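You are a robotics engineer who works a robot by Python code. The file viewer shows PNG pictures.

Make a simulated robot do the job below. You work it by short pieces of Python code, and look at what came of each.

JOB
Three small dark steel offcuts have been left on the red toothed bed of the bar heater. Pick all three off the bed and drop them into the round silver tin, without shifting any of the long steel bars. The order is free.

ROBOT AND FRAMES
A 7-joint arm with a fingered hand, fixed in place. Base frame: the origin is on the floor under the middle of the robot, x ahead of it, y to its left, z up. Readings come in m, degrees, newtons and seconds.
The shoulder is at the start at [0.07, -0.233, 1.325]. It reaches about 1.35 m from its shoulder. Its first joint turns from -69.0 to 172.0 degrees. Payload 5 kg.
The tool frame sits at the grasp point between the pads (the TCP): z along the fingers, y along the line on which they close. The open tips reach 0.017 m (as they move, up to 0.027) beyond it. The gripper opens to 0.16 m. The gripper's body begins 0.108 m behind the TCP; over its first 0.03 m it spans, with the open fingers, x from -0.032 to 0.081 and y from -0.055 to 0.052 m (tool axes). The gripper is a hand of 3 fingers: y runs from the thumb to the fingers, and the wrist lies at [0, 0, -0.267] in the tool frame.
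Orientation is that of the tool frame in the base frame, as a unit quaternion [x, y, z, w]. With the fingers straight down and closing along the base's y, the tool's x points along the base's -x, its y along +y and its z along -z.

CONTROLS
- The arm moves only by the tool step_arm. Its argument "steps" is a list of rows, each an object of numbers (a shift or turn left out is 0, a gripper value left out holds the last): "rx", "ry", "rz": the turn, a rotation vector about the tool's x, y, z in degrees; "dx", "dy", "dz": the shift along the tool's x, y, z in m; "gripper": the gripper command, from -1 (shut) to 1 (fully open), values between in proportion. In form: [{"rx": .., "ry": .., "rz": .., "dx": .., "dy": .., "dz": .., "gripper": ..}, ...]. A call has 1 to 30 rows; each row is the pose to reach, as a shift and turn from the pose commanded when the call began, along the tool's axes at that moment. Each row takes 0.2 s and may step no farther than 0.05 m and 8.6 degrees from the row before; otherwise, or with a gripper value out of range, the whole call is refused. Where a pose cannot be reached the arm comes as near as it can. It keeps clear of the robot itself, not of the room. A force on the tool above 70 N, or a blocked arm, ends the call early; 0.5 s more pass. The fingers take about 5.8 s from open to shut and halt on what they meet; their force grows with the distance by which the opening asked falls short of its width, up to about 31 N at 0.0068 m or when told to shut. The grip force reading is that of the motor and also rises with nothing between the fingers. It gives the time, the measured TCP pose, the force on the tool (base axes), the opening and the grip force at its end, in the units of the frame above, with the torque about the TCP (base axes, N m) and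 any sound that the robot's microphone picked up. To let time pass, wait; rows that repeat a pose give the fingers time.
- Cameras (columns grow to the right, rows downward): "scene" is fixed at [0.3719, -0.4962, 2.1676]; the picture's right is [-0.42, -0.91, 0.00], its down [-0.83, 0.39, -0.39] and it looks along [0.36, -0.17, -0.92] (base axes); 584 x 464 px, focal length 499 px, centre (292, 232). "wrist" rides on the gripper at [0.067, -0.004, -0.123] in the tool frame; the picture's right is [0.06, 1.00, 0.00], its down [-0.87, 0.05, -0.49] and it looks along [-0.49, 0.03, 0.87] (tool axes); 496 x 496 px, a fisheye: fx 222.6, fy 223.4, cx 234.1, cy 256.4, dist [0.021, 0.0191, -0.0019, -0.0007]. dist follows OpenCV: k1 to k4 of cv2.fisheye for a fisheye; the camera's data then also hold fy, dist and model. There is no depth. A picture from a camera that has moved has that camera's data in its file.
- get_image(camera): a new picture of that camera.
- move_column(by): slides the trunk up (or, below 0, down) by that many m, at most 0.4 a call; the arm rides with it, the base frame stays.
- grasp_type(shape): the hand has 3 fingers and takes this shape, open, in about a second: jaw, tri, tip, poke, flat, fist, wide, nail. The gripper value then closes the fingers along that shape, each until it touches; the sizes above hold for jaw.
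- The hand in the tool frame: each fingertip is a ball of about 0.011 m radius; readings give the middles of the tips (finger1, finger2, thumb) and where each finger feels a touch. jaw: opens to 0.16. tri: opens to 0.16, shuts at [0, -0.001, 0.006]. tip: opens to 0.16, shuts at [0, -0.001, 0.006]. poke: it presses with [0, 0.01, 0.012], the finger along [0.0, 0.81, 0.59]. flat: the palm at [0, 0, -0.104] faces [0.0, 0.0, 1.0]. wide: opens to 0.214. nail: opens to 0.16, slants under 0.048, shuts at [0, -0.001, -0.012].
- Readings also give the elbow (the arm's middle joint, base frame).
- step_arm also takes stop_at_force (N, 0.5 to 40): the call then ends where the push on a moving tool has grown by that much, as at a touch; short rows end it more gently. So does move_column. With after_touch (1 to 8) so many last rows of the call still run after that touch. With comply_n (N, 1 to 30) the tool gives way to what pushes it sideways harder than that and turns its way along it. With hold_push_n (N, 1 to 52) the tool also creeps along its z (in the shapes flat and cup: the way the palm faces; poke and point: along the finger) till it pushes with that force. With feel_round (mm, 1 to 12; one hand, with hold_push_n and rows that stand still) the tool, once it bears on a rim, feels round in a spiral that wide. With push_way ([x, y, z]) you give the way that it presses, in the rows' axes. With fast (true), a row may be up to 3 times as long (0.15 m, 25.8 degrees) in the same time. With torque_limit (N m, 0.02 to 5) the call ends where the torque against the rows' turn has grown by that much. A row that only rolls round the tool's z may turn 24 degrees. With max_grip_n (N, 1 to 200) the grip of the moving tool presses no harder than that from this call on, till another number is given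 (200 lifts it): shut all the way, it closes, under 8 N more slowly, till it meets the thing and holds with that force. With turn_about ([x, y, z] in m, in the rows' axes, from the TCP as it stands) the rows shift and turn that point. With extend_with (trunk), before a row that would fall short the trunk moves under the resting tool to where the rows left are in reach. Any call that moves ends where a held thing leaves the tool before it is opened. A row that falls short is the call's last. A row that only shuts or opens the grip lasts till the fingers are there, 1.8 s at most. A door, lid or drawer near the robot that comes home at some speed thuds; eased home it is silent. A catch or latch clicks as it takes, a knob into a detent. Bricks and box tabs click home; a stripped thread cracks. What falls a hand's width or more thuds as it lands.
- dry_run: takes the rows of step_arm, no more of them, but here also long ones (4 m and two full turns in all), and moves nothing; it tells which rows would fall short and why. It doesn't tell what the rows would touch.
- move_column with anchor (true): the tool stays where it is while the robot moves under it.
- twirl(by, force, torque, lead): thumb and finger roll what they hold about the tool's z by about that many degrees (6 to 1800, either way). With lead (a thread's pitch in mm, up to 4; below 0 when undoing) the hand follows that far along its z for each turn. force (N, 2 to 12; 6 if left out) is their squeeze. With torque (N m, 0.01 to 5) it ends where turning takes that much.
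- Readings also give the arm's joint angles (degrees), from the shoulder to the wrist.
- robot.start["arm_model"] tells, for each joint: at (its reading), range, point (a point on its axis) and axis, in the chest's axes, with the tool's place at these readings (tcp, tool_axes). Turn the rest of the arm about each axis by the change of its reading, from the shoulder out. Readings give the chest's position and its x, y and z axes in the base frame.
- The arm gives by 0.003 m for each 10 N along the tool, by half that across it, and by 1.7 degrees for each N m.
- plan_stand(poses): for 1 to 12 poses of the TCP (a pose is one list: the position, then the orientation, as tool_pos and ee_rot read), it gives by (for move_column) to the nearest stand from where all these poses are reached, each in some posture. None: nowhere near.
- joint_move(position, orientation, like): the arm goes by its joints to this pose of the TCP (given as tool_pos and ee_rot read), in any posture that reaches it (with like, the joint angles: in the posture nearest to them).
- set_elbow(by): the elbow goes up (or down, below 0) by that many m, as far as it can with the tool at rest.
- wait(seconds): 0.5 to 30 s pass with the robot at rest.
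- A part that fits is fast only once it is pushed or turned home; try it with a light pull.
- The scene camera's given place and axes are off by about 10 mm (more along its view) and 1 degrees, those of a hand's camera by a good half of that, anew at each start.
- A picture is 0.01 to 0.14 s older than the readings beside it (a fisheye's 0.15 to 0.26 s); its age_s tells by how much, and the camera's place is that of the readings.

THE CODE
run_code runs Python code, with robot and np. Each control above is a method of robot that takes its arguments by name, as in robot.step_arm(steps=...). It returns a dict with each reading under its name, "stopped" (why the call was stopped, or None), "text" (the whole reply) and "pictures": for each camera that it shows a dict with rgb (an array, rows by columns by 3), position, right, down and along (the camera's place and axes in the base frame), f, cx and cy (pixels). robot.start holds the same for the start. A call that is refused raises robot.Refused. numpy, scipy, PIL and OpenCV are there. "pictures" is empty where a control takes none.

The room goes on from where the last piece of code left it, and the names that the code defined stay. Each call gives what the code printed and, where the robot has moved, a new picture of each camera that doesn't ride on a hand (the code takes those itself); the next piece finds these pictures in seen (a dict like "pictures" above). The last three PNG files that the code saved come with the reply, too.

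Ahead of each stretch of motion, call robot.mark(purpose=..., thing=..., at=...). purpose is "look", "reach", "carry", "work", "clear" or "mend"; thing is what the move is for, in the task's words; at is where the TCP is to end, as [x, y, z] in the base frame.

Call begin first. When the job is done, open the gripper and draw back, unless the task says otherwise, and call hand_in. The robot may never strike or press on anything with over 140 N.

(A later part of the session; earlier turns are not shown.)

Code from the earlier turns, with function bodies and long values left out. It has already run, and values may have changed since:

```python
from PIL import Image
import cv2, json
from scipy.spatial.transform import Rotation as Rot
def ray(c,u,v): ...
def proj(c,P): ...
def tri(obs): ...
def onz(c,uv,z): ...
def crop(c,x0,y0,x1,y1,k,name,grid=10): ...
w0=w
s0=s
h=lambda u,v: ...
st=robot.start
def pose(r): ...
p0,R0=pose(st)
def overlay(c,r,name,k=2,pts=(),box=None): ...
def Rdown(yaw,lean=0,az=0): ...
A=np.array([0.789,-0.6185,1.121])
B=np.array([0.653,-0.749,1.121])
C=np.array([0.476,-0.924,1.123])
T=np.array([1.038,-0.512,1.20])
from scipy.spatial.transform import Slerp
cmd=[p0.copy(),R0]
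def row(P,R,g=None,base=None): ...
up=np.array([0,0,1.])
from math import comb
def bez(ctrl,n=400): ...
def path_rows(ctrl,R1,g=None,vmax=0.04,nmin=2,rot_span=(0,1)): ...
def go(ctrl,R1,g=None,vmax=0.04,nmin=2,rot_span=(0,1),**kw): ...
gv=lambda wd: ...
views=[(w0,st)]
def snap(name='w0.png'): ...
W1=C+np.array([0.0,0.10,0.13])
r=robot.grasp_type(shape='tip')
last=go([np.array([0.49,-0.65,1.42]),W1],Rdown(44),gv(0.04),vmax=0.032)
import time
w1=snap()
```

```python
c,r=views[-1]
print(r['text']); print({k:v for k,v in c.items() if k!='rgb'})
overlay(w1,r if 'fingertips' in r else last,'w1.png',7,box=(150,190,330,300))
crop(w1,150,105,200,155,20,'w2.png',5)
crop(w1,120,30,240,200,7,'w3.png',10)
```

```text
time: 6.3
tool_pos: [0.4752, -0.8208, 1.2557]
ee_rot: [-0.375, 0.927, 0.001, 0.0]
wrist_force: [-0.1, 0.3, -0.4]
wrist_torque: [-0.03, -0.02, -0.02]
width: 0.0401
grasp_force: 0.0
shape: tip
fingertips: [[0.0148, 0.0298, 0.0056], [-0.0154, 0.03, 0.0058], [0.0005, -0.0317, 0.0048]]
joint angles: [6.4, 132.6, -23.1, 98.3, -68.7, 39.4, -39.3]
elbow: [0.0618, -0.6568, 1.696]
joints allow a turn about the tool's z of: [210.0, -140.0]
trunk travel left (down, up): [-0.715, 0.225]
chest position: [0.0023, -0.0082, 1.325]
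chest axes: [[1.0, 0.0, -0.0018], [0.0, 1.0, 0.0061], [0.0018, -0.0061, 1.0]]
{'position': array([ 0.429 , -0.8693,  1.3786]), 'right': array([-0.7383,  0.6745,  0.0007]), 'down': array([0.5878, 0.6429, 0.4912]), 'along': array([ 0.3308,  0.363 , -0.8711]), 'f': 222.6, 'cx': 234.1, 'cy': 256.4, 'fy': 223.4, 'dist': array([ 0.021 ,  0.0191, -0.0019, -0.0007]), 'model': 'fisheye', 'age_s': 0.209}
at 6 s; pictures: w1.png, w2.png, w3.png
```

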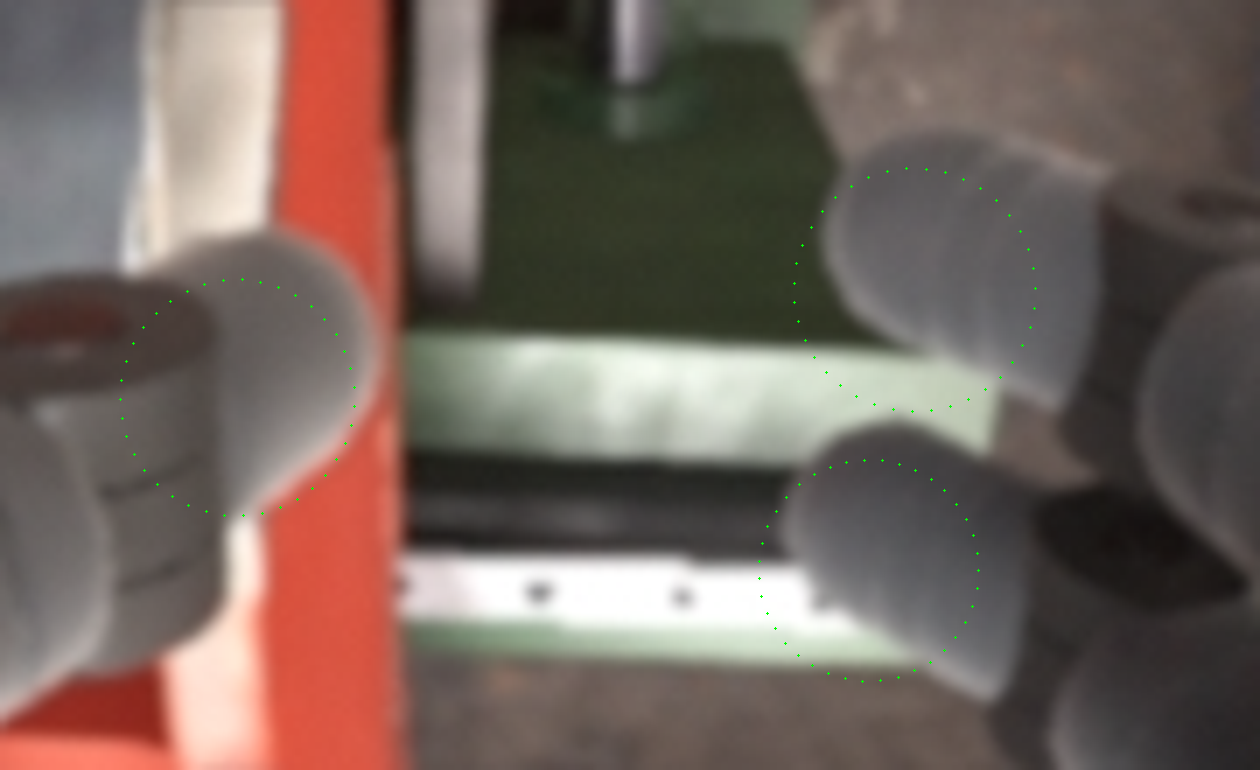

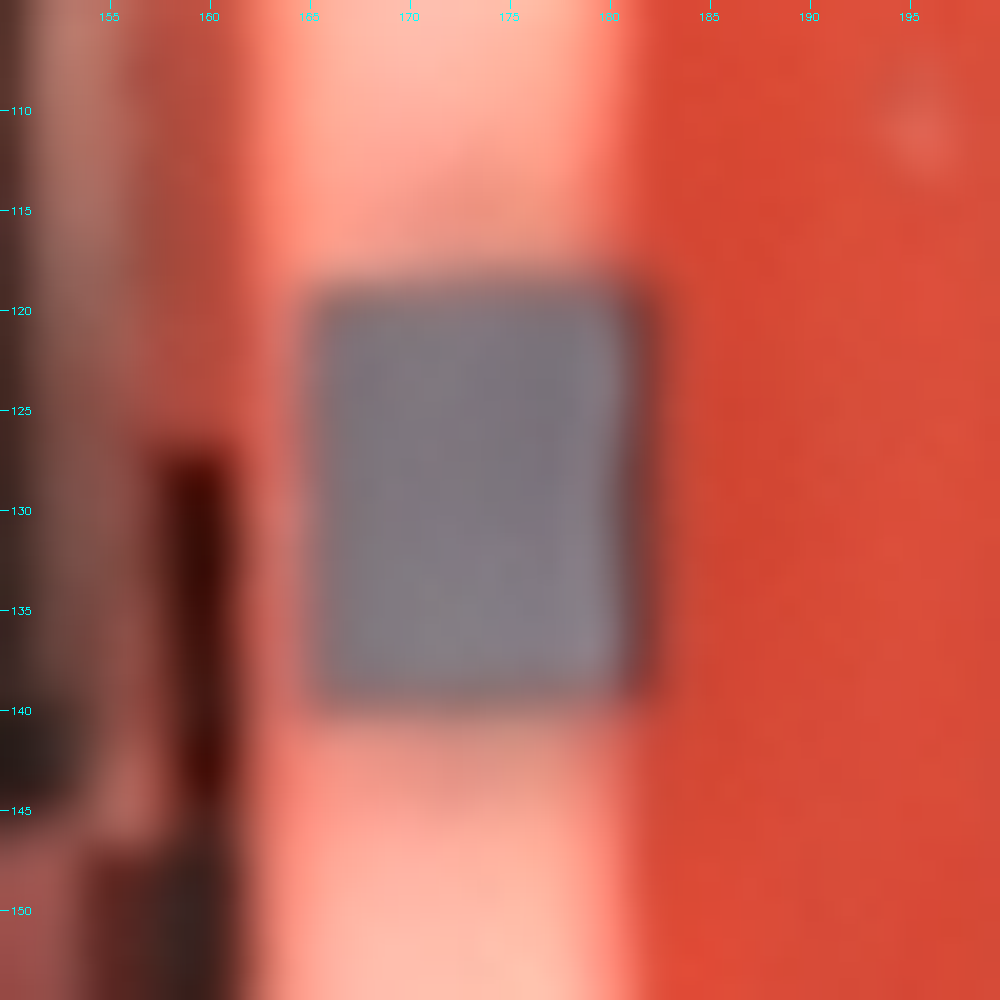

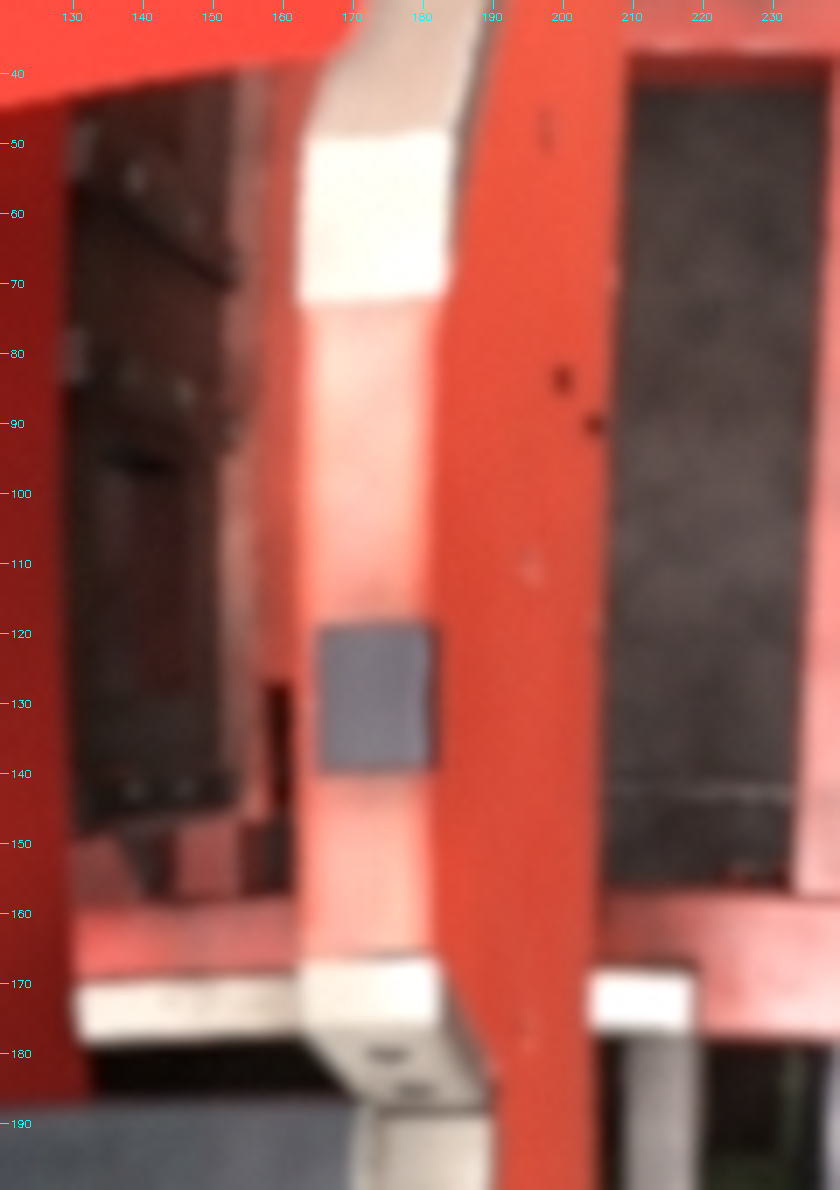

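```python
from scipy import ndimage as ni
from scipy.optimize import least_squares
def blob(c,uv,sign=-1,sig=1.2,rad=2):
    g=c['rgb'].astype(float).mean(2); x,y=int(round(uv[0])),int(round(uv[1]))
    L=-sign*ni.gaussian_laplace(g,sig)
    xs=np.arange(-rad,rad+.01,.05); X,Y=np.meshgrid(uv[0]+xs,uv[1]+xs)
    v=ni.map_coordinates(L,[Y,X],order=3); i=np.unravel_index(v.argmax(),v.shape)
    return (X[i],Y[i])
cams={'s':s0,'w0':w0,'w1':w1}; reads={'w0':st,'w1':views[-1][1]}
F={}
def add(n,sign,**o):
    for k,uv in o.items():
        F.setdefault(n,{})[k]=blob(cams[k],uv,sign) if sign else uv
add('h1',-1,w1=(200,84),s=(467.6,330.1),w0=(33.3,147.3))
add('h2',-1,w1=(204.3,90.3),s=(460.9,334.6),w0=(44.5,145.3)); F['h2']['w1']=(204.5,90.3)
add('l1',1,w1=(195.5,111),s=(451,320),w0=(35,157.5))
add('l2',1,w1=(195,176),s=(408,306),w0=(53.5,178))
add('b1',-1,w1=(175,180),s=(421.3,293.8),w0=(33,185))
add('b2',-1,w1=(178.7,185.3),s=(414.7,294.6),w0=(40,185.5))
add('r1',-1,w1=(226.7,274.3),s=(277.8,305.8),w0=(150.7,212))
add('r2',-1,w1=(247,274.8),s=(270.6,326.4),w0=(161,201))
add('r3',-1,s=(263,347.6),w0=(171.6,189.6))
add('Ctop',0,w1=(172.6,129.3),s=(451,301.1))
add('tin',0,s=(171.5,151.7),w0=(159.3,356.2))
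for n in F: print(n,{k:np.round(v,1).tolist() for k,v in F[n].items()})
def tips_cam(k):
    c=cams[k];p,R=pose(reads[k]);M=np.array([c['right'],c['down'],c['along']])
    return [M@(p+R.apply(t)-c['position']) for t in reads[k]['fingertips']]
def tip_edges(k,i,a0,a1,shift=(3.7,-6.2)):
    c=cams[k];p,R=pose(reads[k]);P=p+R.apply(reads[k]['fingertips'][i])
    ce=proj(c,P)+shift; rp=0.011/np.linalg.norm(P-c['position'])*c['f']; out=[]
    for a in np.radians(np.arange(a0,a1+1,10)):
        rs=np.arange(rp-4,rp+4,.1); X=ce[0]+rs*np.cos(a);Y=ce[1]-rs*np.sin(a)
        v=np.array([ni.map_coordinates(ni.gaussian_filter(c['rgb'][...,j].astype(float),.5),[Y,X],order=3) for j in range(3)])
        gr=np.linalg.norm(np.gradient(v,axis=1),axis=0); j=gr.argmax()
        if 3<j<len(rs)-4: out.append((X[j],Y[j]))
    return out
E=[('w1',2,tip_edges('w1',2,-30,90)),('w1',0,tip_edges('w1',0,90,220)),('w1',1,tip_edges('w1',1,80,210)),
   ('w0',2,tip_edges('w0',2,0,110,(3,-8))),('w0',0,tip_edges('w0',0,70,190)),('w0',1,tip_edges('w0',1,90,190))]
for k,nm,box,kk in(('w1','w1.png',(150,190,330,300),7),('w0','w2.png',(70,200,400,300),4)):
    x0,y0,x1,y1=box
    a=np.array(Image.fromarray(cams[k]['rgb'][y0:y1,x0:x1]).resize(((x1-x0)*kk,(y1-y0)*kk),Image.BICUBIC))
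    for e in E:
        if e[0]==k:
            for u,v in e[2]: cv2.circle(a,(int((u-x0+.5)*kk),int((v-y0+.5)*kk)),1,(0,255,0),-1)
    Image.fromarray(a).save(nm)
def corr(c,d):
    M=np.array([c['right'],c['down'],c['along']]).T
    M2=M@Rot.from_rotvec(d[3:6]).as_matrix(); o=dict(c)
    o.update(position=c['position']+M@d[:3],right=M2[:,0],down=M2[:,1],along=M2[:,2]); return o
def BA(verbose=True):
    names=[n for n in F if len(F[n])>1]
    P0=[tri([(cams[k],uv) for k,uv in F[n].items()])[0] for n in names]
    wk=[k for k in cams if k[0]=='w']
    def unpack(x):
        cc={k:corr(c,x[:6] if k[0]=='w' else x[6:12]) for k,c in cams.items()}
        return cc,x[13:].reshape(-1,3)
    def res(x):
        cc,P=unpack(x); o=[x[:3]/.004,x[3:6]/.007,x[6:9]/.01,x[9:12]/.015,[(x[12]-.011)/.0007]]
        for n,p in zip(names,P):
            for k,uv in F[n].items(): o.append((proj(cc[k],p)-uv)/.4)
        for k,i,pts in E:
            p,R=pose(reads[k]);Pt=p+R.apply(reads[k]['fingertips'][i])
            for uv in pts:
                oo,d=ray(cc[k],*uv); o.append([(np.linalg.norm(np.cross(Pt-oo,d))-x[12])/.0015])
        return np.concatenate(o)
    so=least_squares(res,np.r_[np.zeros(12),.011,np.ravel(P0)],loss='soft_l1',x_scale=.001)
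    cc,P=unpack(so.x); sd=np.sqrt(np.diag(np.linalg.inv(so.jac.T@so.jac)))
    if verbose:
        print('wrist',so.x[:3],np.degrees(so.x[3:6]),'sd',sd[:3],np.degrees(sd[3:6]));print('scene',so.x[6:9],np.degrees(so.x[9:12]),'r',so.x[12],'cost',so.cost)
        for j,(n,p) in enumerate(zip(names,P)): print(n,p,sd[13+3*j:16+3*j],{k:np.round(proj(cc[k],p)-uv,1).tolist() for k,uv in F[n].items()})
    return so.x,cc,dict(zip(names,P))
X,cc,PP=BA()
```

```text
h1 {'w1': [199.9, 83.8], 's': [467.8, 330.0], 'w0': [33.3, 147.4]}
h2 {'w1': [204.5, 90.3], 's': [460.9, 334.7], 'w0': [44.3, 145.4]}
l1 {'w1': [195.6, 111.4], 's': [451.0, 320.0], 'w0': [34.2, 157.2]}
l2 {'w1': [195.3, 178.0], 's': [407.9, 306.1], 'w0': [53.5, 178.2]}
b1 {'w1': [175.0, 180.2], 's': [421.1, 293.7], 'w0': [32.8, 185.1]}
b2 {'w1': [178.6, 185.4], 's': [414.6, 294.5], 'w0': [39.7, 185.8]}
r1 {'w1': [226.6, 274.2], 's': [277.8, 305.8], 'w0': [150.8, 212.2]}
r2 {'w1': [247.0, 275.0], 's': [270.5, 326.3], 'w0': [161.0, 201.1]}
r3 {'s': [263.0, 347.4], 'w0': [171.7, 190.0]}
Ctop {'w1': [172.6, 129.3], 's': [451.0, 301.1]}
tin {'s': [171.5, 151.7], 'w0': [159.3, 356.2]}
wrist [-0.0024  0.0051  0.0003] [ 0.1689 -0.18   -0.3061] sd [0.0006 0.0009 0.001 ] [0.2833 0.1653 0.1628]
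scene [-0.0019  0.0007 -0.0026] [-0.2762  0.5898  0.6038] r 0.011177092272372175 cost 10.45820453909834
h1 [ 0.4095 -0.9761  1.0067] [0.001  0.0018 0.0044] {'w1': [-0.0, 0.1], 's': [0.0, -0.0], 'w0': [-0.0, -0.1]}
h2 [ 0.4088 -0.9767  0.9526] [0.0012 0.002  0.0047] {'w1': [-0.1, 0.0], 's': [0.0, 0.1], 'w0': [-0.0, -0.0]}
l1 [ 0.4443 -0.9402  1.0404] [0.0008 0.0014 0.004 ] {'w1': [0.1, -0.1], 's': [0.1, 0.0], 'w0': [0.1, 0.7]}
l2 [ 0.5159 -0.8684  1.038 ] [0.0009 0.001  0.0032] {'w1': [-0.1, -0.0], 's': [-0.1, -0.1], 'w0': [-0.1, -0.3]}
b1 [ 0.5175 -0.8841  1.1139] [0.0008 0.0007 0.0029] {'w1': [0.0, 0.0], 's': [0.0, -0.2], 'w0': [0.0, -0.2]}
b2 [ 0.5253 -0.8771  1.0939] [0.0008 0.0008 0.0029] {'w1': [0.0, -0.0], 's': [-0.1, -0.2], 'w0': [-0.1, -0.2]}
r1 [ 0.6952 -0.6156  0.84  ] [0.0019 0.0016 0.0039] {'w1': [0.1, 0.0], 's': [0.1, -0.1], 'w0': [0.1, 0.0]}
r2 [ 0.6528 -0.5736  0.8397] [0.002  0.0017 0.0038] {'w1': [0.0, -0.1], 's': [-0.0, 0.1], 'w0': [-0.1, 0.2]}
r3 [ 0.6118 -0.5327  0.8346] [0.0027 0.0022 0.0088] {'s': [0.0, 0.0], 'w0': [0.0, 0.1]}
Ctop [ 0.4719 -0.9236  1.1375] [0.0011 0.0018 0.0069] {'w1': [-0.1, 0.1], 's': [0.0, 0.3]}
tin [ 1.0312 -0.5171  1.2038] [0.0043 0.0023 0.0048] {'s': [0.0, 0.0], 'w0': [0.0, 0.0]}
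at 6 s; pictures: w1.png, w2.png
```

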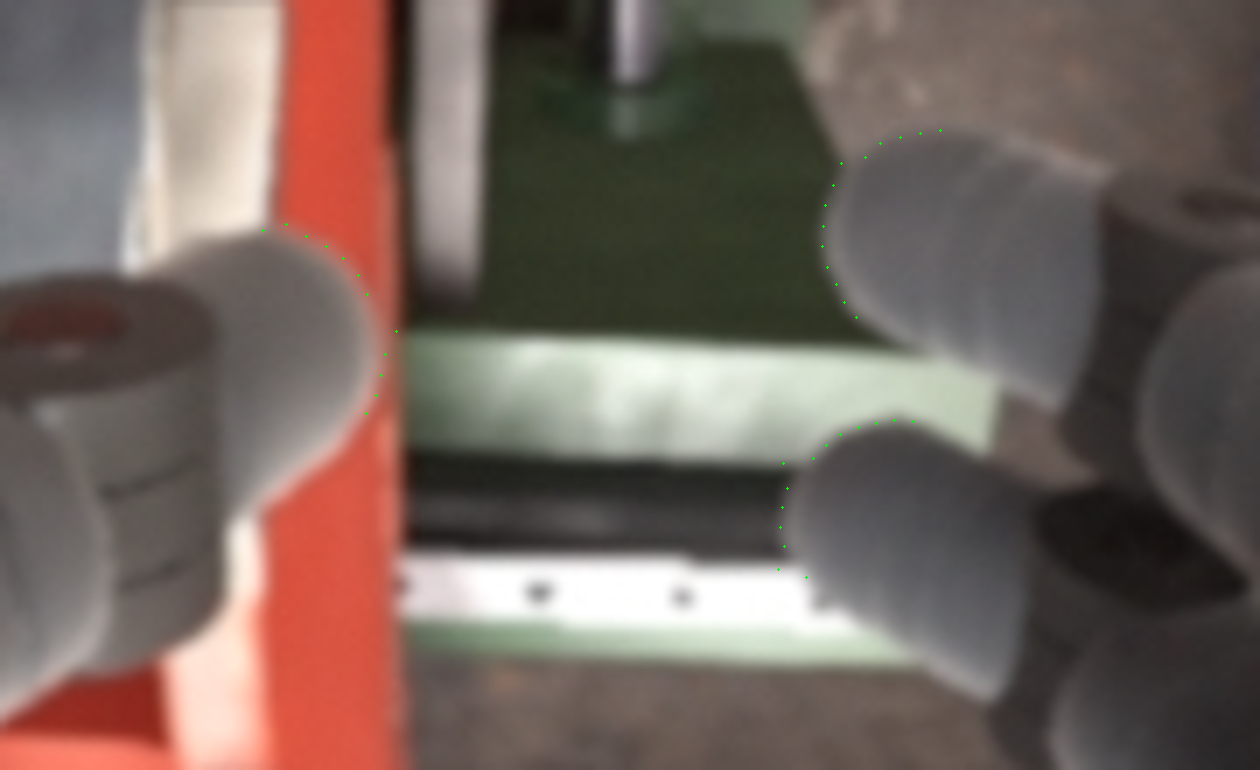

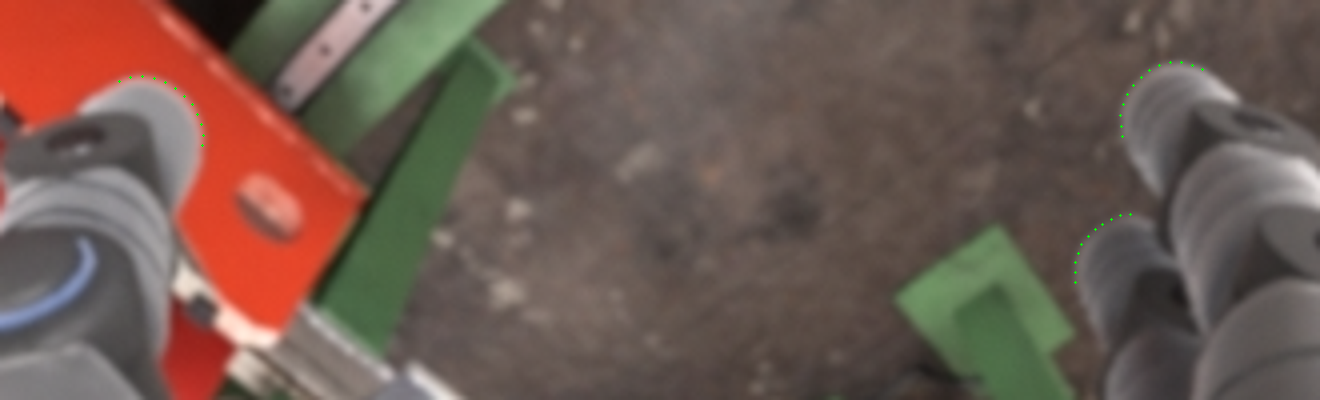

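```python
q=[onz(cc['w1'],uv,1.134) for uv in [(165,118.8),(180.3,118.1),(180.3,140),(165.2,140.3)]]
for i in range(4):
    d=q[(i+1)%4]-q[i]; print(q[i],np.linalg.norm(d),np.degrees(np.arctan2(d[1],d[0])))
Cc=np.mean(q,0); print(Cc)
cmd[0],cmd[1]=pose(last)
last=go([Cc+np.array([0,0.02,0.09]),Cc+0.04*up],Rdown(45),gv(0.036),vmax=0.028)
time.sleep(0.4)
w2=snap(); cams['w2']=w2; reads['w2']=views[-1][1]
print(views[-1][1]['tool_pos'],proj(corr(w2,X[:6]),Cc))
crop(w2,205,175,275,245,14,'w2.png',5)
crop(w2,180,50,300,320,5,'w3.png',10)
```

```text
[ 0.4698 -0.9389  1.134 ] 0.016890125350147642 134.81804295928322
[ 0.4579 -0.9269  1.134 ] 0.023950640150545703 45.456230093129605
[ 0.4747 -0.9098  1.134 ] 0.016961277626464502 -45.857168441578104
[ 0.4865 -0.922   1.134 ] 0.023750091473058423 -134.70719848761436
[ 0.4722 -0.9244  1.134 ]
9 rows; stopped: None | aim [ 0.4722 -0.9244  1.174 ]
time: 8.6
tool_pos: [0.4714, -0.9272, 1.1746]
ee_rot: [-0.383, 0.924, 0.001, -0.001]
wrist_force: [0.9, 0.0, 0.2]
wrist_torque: [0.02, 0.0, -0.01]
width: 0.0351
grasp_force: 0.1
shape: tip
fingertips: [[0.0149, 0.0293, 0.007], [-0.0144, 0.0288, 0.0063], [0.0, -0.0298, 0.0048]]
joint angles: [0.7, 126.6, -28.4, 87.6, -64.1, 37.3, -48.2]
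elbow: [0.0992, -0.6952, 1.6448]
joints allow a turn about the tool's z of: [220.0, -150.0]
trunk travel left (down, up): [-0.715, 0.225]
chest position: [0.0021, -0.0097, 1.324]
chest axes: [[1.0, 0.0, -0.002], [0.0, 1.0, 0.0067], [0.002, -0.0067, 1.0]]
[0.4714, -0.9272, 1.1746] [237.211  223.5597]
at 9 s; pictures: scene, w0.png, w2.png, w3.png
```

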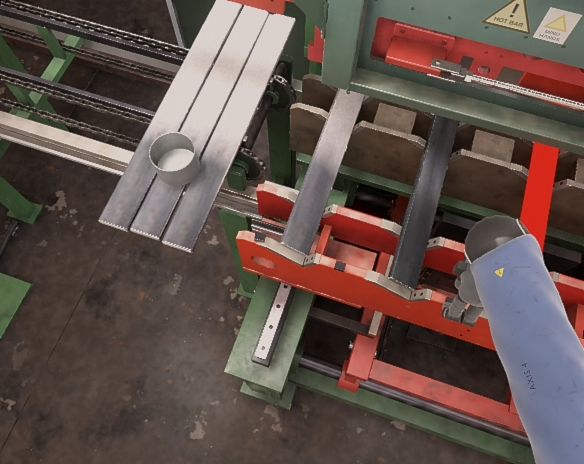

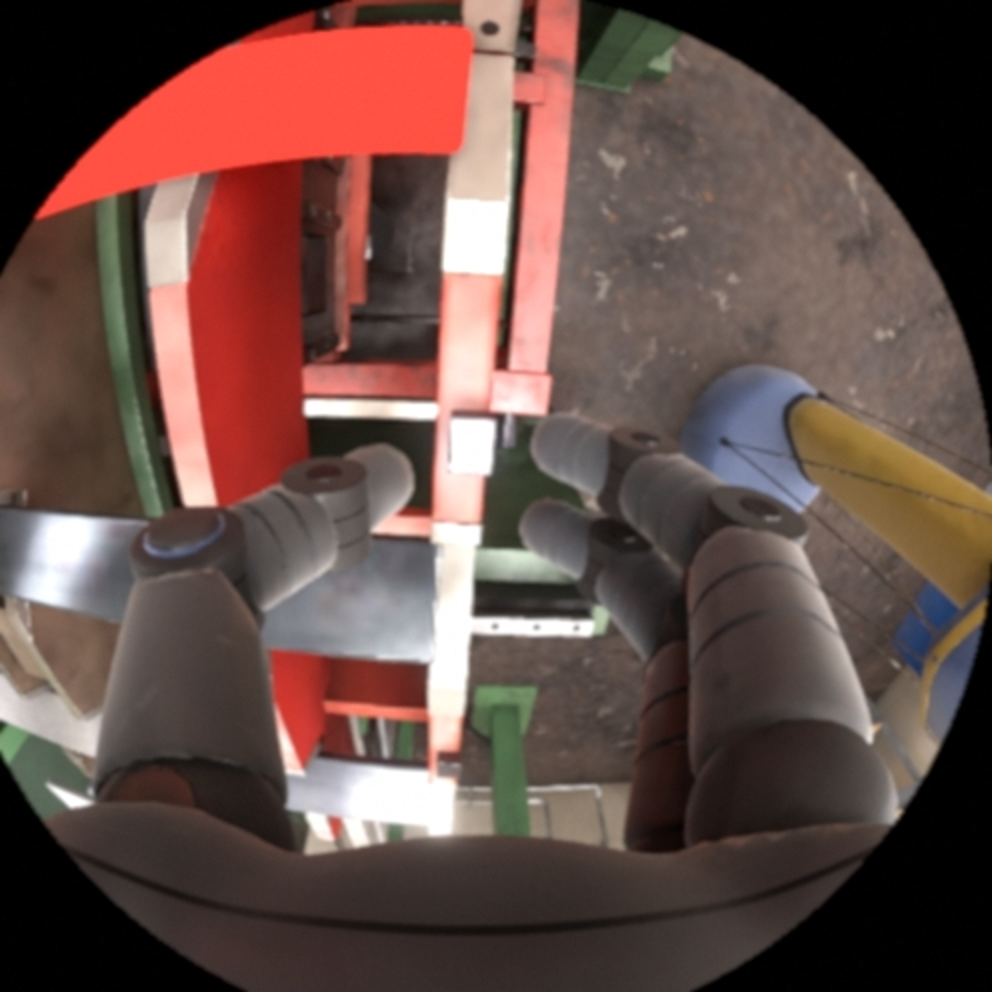

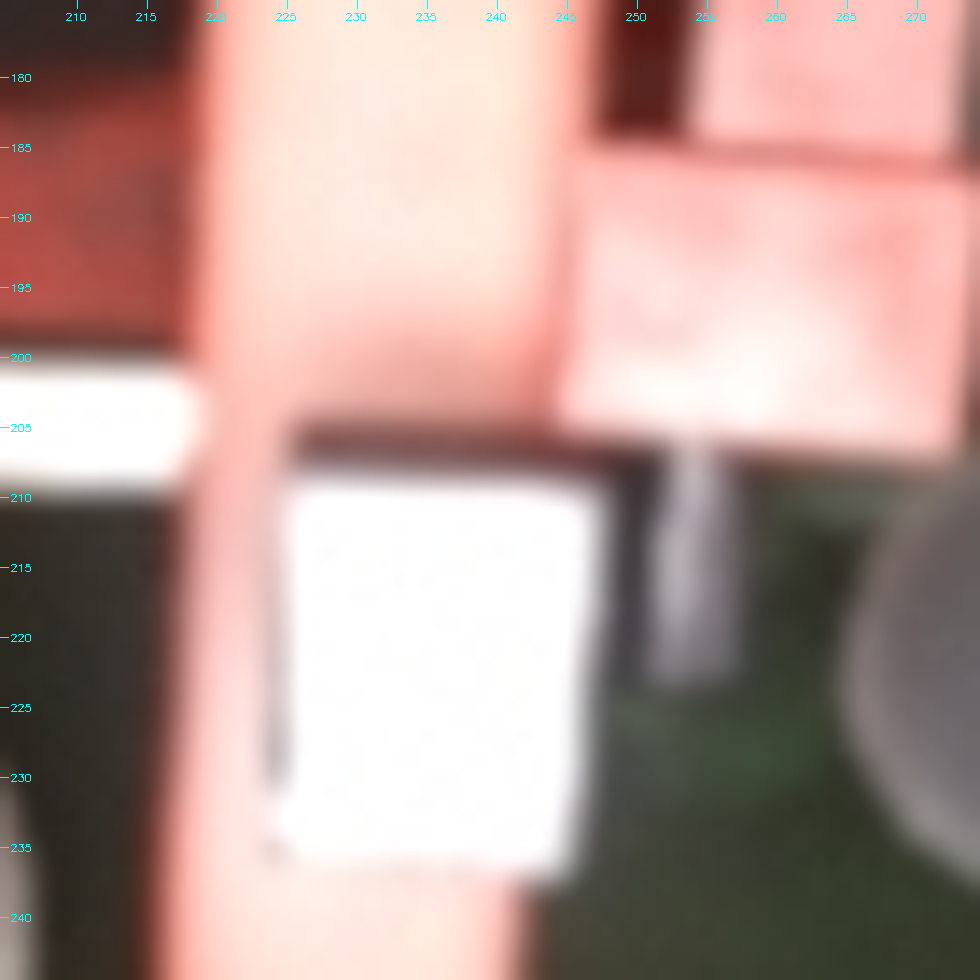

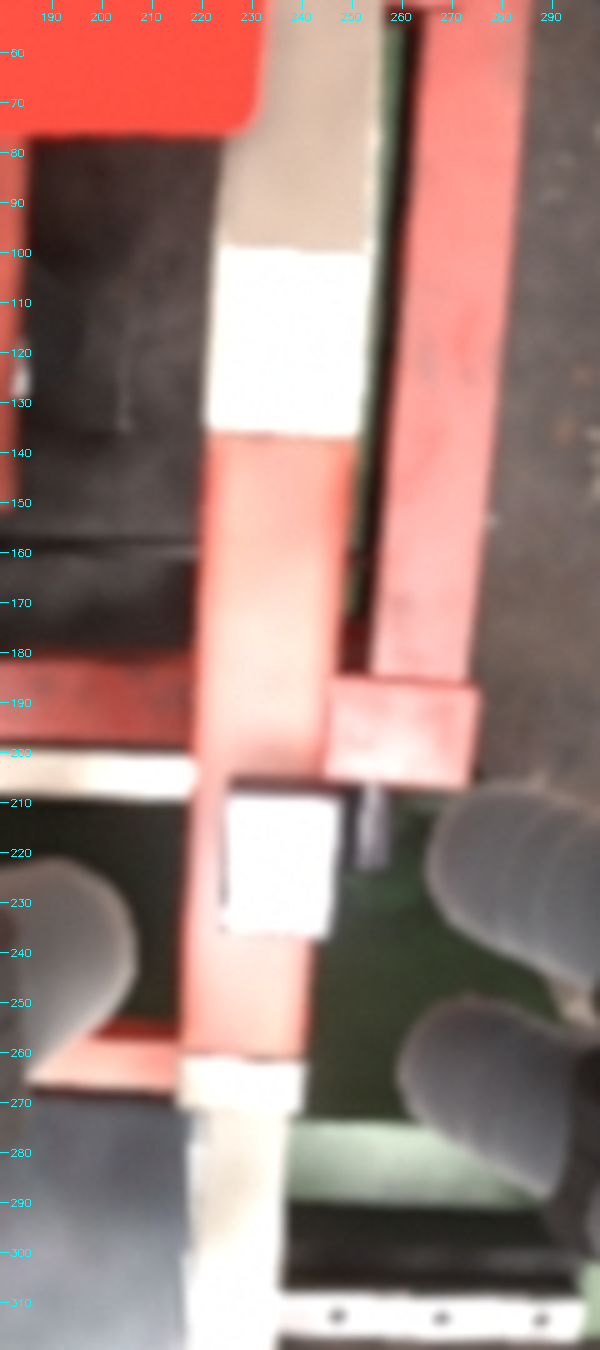

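```python
def edge_v(c,u,v,ch=2,half=4,wd=4):
    vs=np.arange(v-half,v+half,.05)
    pr=np.mean([ni.map_coordinates(c['rgb'][...,ch].astype(float),[vs,np.full_like(vs,uu)],order=3) for uu in np.arange(u-wd,u+wd+.1,1)],0)
    g=np.abs(np.gradient(ni.gaussian_filter1d(pr,10))); return (u,float(vs[g.argmax()]))
add('r1',-1,w2=(247,312.6));add('r2',-1,w2=(267.8,313));add('r3',-1,w2=(287.8,313.4))
add('Ctop',0,w2=(235.4,222.8))
add('e1',0,w2=edge_v(w2,236,136.5),w1=edge_v(w1,172.8,72.3))
add('e2',0,w2=edge_v(w2,238.3,99.3),w1=edge_v(w1,173.7,48.6))
add('e3',0,w2=edge_v(w2,228,261.3),w1=edge_v(w1,172.2,166.4))
print({n:F[n] for n in('e1','e2','e3')})
E+= [('w2',2,tip_edges('w2',2,-50,100)),('w2',0,tip_edges('w2',0,100,230)),('w2',1,tip_edges('w2',1,80,220))]
X,cc,PP=BA()
zt=PP['Ctop'][2]
ua=np.array([np.cos(np.radians(45)),np.sin(np.radians(45)),0]); uc=np.array([-ua[1],ua[0],0])
def loc(P,O): d=P-O; return np.round([d@ua*1000,d@uc*1000,d[2]*1000],1)
for uv in [(225,208.6),(247.5,209.3),(245,236.8),(224.3,236)]: print(loc(onz(cc['w2'],uv,zt),PP['Ctop']))
for t in (.006,.008,.010,.012): print(t,loc(onz(cc['w2'],(235,205),zt-t),PP['Ctop']),loc(onz(cc['w1'],(182.4,129),zt-t),PP['Ctop']),'plate',loc(onz(cc['w2'],(216.2,240),zt-t),PP['Ctop']),loc(onz(cc['w2'],(242,240),zt-t),PP['Ctop']),loc(onz(cc['w1'],(162.3,150),zt-t),PP['Ctop']),loc(onz(cc['w1'],(181,150),zt-t),PP['Ctop']))
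```

```text
{'e1': {'w2': (236, 136.10000000000082), 'w1': (172.8, 72.19999999999978)}, 'e2': {'w2': (238.3, 99.44999999999976), 'w1': (173.7, 49.099999999999746)}, 'e3': {'w2': (228, 261.90000000000106), 'w1': (172.2, 167.05000000000106)}}
wrist [-0.0023  0.0046  0.0004] [ 0.2518 -0.1595 -0.431 ] sd [0.0005 0.0008 0.001 ] [0.278  0.1481 0.1465]
scene [-0.0038  0.0015 -0.0029] [-0.2619  0.6836  0.497 ] r 0.01141961862782986 cost 23.1189355898657
h1 [ 0.4092 -0.9769  1.0066] [0.0009 0.0018 0.0039] {'w1': [-0.0, 0.1], 's': [0.1, -0.1], 'w0': [-0.0, -0.2]}
h2 [ 0.4085 -0.9776  0.9524] [0.0011 0.002  0.0042] {'w1': [-0.1, 0.1], 's': [0.0, 0.1], 'w0': [-0.0, -0.1]}
l1 [ 0.444  -0.941   1.0401] [0.0007 0.0014 0.0036] {'w1': [0.1, -0.0], 's': [0.1, 0.1], 'w0': [0.1, 0.6]}
l2 [ 0.5155 -0.8691  1.0374] [0.0008 0.0009 0.0028] {'w1': [-0.1, 0.0], 's': [-0.1, -0.0], 'w0': [-0.0, -0.4]}
b1 [ 0.5172 -0.8846  1.1133] [0.0008 0.0007 0.0026] {'w1': [-0.0, 0.1], 's': [0.1, -0.1], 'w0': [0.1, -0.3]}
b2 [ 0.525  -0.8776  1.0933] [0.0008 0.0008 0.0026] {'w1': [-0.0, 0.0], 's': [-0.1, -0.1], 'w0': [-0.0, -0.4]}
r1 [ 0.6955 -0.6164  0.8364] [0.0019 0.0015 0.0034] {'w1': [-0.3, -0.3], 's': [0.1, -0.1], 'w0': [0.2, 0.0], 'w2': [0.4, 0.2]}
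r2 [ 0.6527 -0.5743  0.836 ] [0.002  0.0016 0.0033] {'w1': [-0.3, -0.4], 's': [-0.0, 0.1], 'w0': [0.1, 0.2], 'w2': [0.3, 0.2]}
r3 [ 0.6108 -0.5329  0.835 ] [0.0022 0.0017 0.0031] {'s': [-0.0, 0.1], 'w0': [-0.1, 0.1], 'w2': [0.0, -0.0]}
Ctop [ 0.4726 -0.9258  1.132 ] [0.0005 0.0006 0.0016] {'w1': [-0.5, 0.0], 's': [-0.2, 0.2], 'w2': [0.2, -0.1]}
tin [ 1.0312 -0.5164  1.2024] [0.0042 0.0023 0.0047] {'s': [0.0, 0.0], 'w0': [0.0, 0.0]}
e1 [ 0.428  -0.9764  1.12  ] [0.0004 0.0006 0.0025] {'w2': [0.2, -0.1], 'w1': [-0.2, 0.3]}
e2 [ 0.4078 -0.9971  1.1192] [0.0005 0.0006 0.0026] {'w2': [0.1, -0.1], 'w1': [-0.1, 0.1]}
e3 [ 0.5063 -0.8976  1.1199] [0.0007 0.0006 0.0016] {'w2': [0.2, -0.1], 'w1': [-0.2, 0.1]}
[-11.2  -9.    0. ]
[-11.9   8.5   0. ]
[11.8  8.7  0. ]
[12.2 -8.4  0. ]
0.006 [-12.9  -1.3  -6. ] [-0.3 10.1 -6. ] plate [ 19.1 -15.3  -6. ] [17.6  6.8 -6. ] [ 22.8 -13.3  -6. ] [23.4  8.6 -6. ]
0.008 [-12.4  -1.3  -8. ] [-0.4  9.7 -8. ] plate [ 20.1 -15.5  -8. ] [18.5  7.  -8. ] [ 22.9 -13.9  -8. ] [23.5  8.2 -8. ]
0.01 [-11.8  -1.3 -10. ] [ -0.5   9.2 -10. ] plate [ 21.  -15.6 -10. ] [ 19.5   7.1 -10. ] [ 22.9 -14.6 -10. ] [ 23.5   7.7 -10. ]
0.012 [-11.2  -1.2 -12. ] [ -0.6   8.7 -12. ] plate [ 22.  -15.7 -12. ] [ 20.4   7.2 -12. ] [ 23.  -15.2 -12. ] [ 23.6   7.2 -12. ]
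at 9 s; pictures: none, as the robot has not moved
```

```python
Cc=PP['Ctop'].copy()
G=Cc-0.0025*uc; G[2]=1.135
robot.mark(purpose='reach',thing='steel offcut (right one)',at=[float(x) for x in G])
cmd[0],cmd[1]=pose(reads['w2'])
last=go([G],Rdown(45),None,vmax=0.012,stop_at_force=6)
time.sleep(0.3)
w3=snap(); cams['w3']=w3; reads['w3']=views[-1][1]
print(loc(np.array(reads['w3']['tool_pos']),Cc))
def box_pts(Cn,t=.012,L=.012,W=.0086): return [Cn+a*L*ua+b*W*uc-up*z for a in(-1,1) for b in(-1,1) for z in(0,t)]
overlay(corr(w3,X[:6]),reads['w3'],'w2.png',8,pts=box_pts(Cc),box=(170,190,300,300))
```

```text
6 rows; stopped: None | aim [ 0.4744 -0.9276  1.135 ]
time: 10.6
tool_pos: [0.475, -0.9251, 1.1349]
ee_rot: [-0.383, 0.924, -0.001, 0.002]
wrist_force: [-0.4, 0.3, 0.0]
wrist_torque: [0.0, -0.02, 0.01]
width: 0.0351
grasp_force: 0.0
shape: tip
fingertips: [[0.0149, 0.0293, 0.007], [-0.0144, 0.0288, 0.0063], [0.0, -0.0298, 0.0048]]
joint angles: [0.8, 124.0, -28.9, 88.8, -62.3, 34.1, -46.6]
elbow: [0.0981, -0.7084, 1.6244]
joints allow a turn about the tool's z of: [220.0, -160.0]
trunk travel left (down, up): [-0.715, 0.225]
chest position: [0.0022, -0.0099, 1.3239]
chest axes: [[1.0, 0.0, -0.002], [0.0, 1.0, 0.0069], [0.002, -0.0069, 1.0]]
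[ 2.1 -1.2  2.9]
at 11 s; pictures: scene, w0.png, w2.png
```

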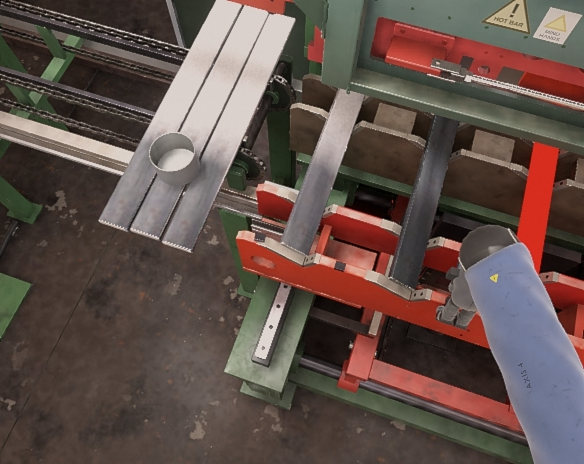

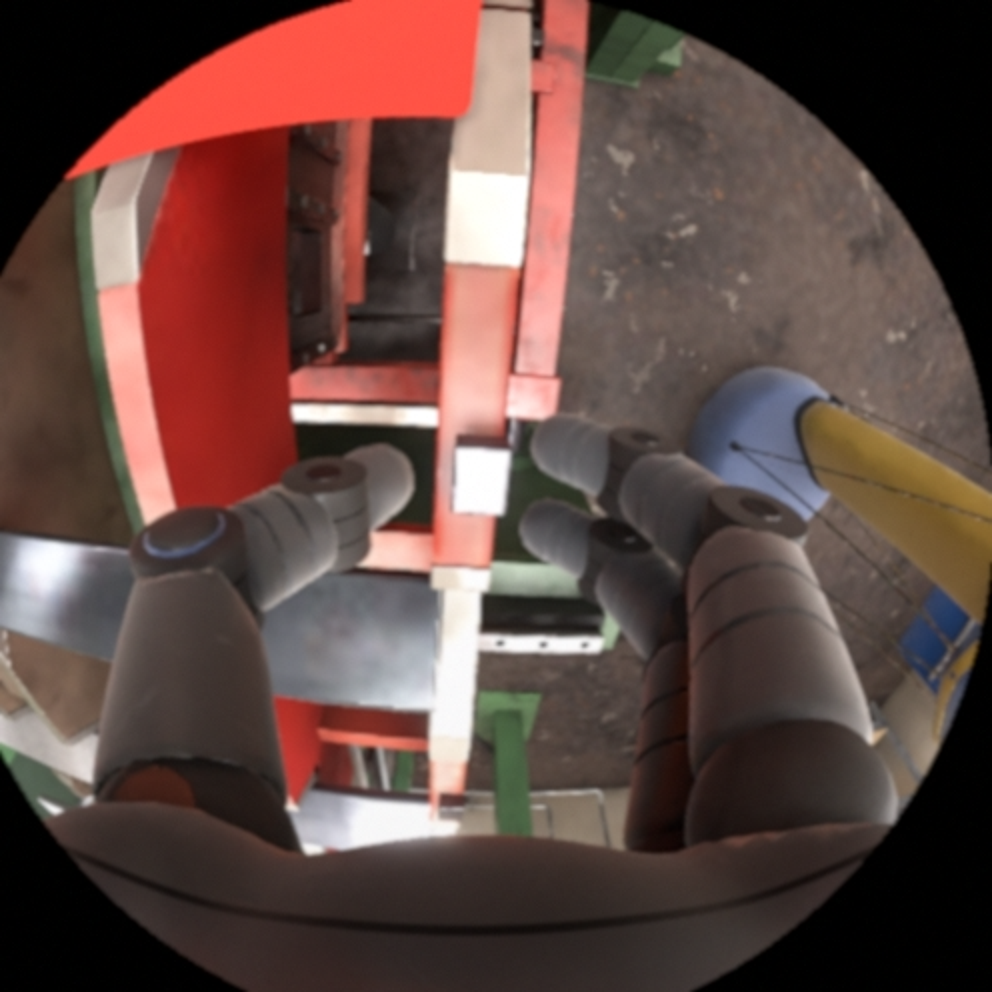

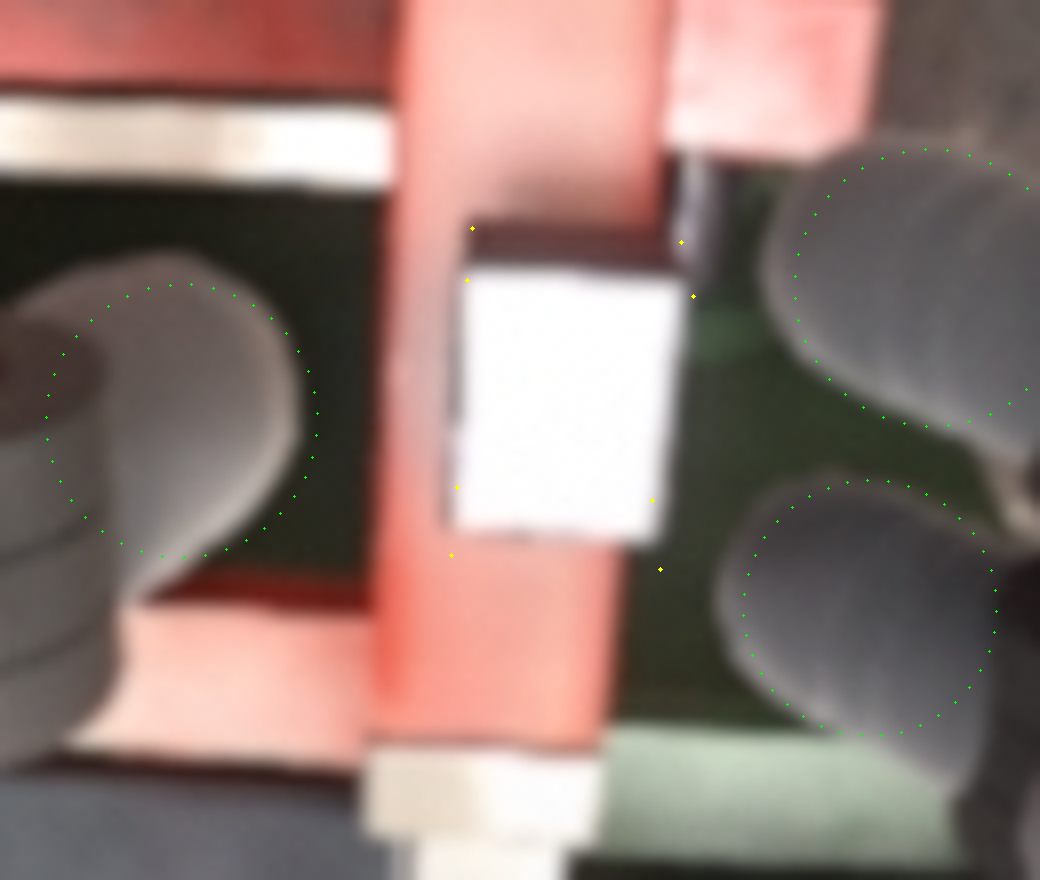

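```python
for k in ('w0','w1','w2','w3'):
    p,R=pose(reads[k]); c=cams[k]
    print(k,R.inv().apply(c['position']-p),R.inv().apply(c['along']),R.inv().apply(c['right']),reads[k]['fingertips'])
crop(w3,215,205,270,270,15,'w2.png',5)
crop(w3,190,70,310,340,5,'w3.png',10)
```

```text
w0 [ 0.0677 -0.0021 -0.1223] [-0.4927  0.0301  0.8697] [0.063  0.998  0.0011] [[0.0158, 0.0909, 0.0068], [-0.0148, 0.0904, 0.0065], [-0.0003, -0.0925, 0.0052]]
w1 [ 0.0668 -0.0025 -0.123 ] [-0.4895  0.0293  0.8715] [0.0617 0.9981 0.0011] [[0.0148, 0.0298, 0.0056], [-0.0154, 0.03, 0.0058], [0.0005, -0.0317, 0.0048]]
w2 [ 0.0653 -0.0022 -0.123 ] [-0.4918  0.0297  0.8701] [0.0622 0.998  0.0012] [[0.0149, 0.0293, 0.007], [-0.0144, 0.0288, 0.0063], [0.0, -0.0298, 0.0048]]
w3 [ 0.0672 -0.004  -0.1215] [-0.4902  0.0291  0.8711] [0.0619 0.9981 0.0014] [[0.0149, 0.0293, 0.007], [-0.0144, 0.0288, 0.0063], [0.0, -0.0298, 0.0048]]
at 11 s; pictures: w2.png, w3.png
```

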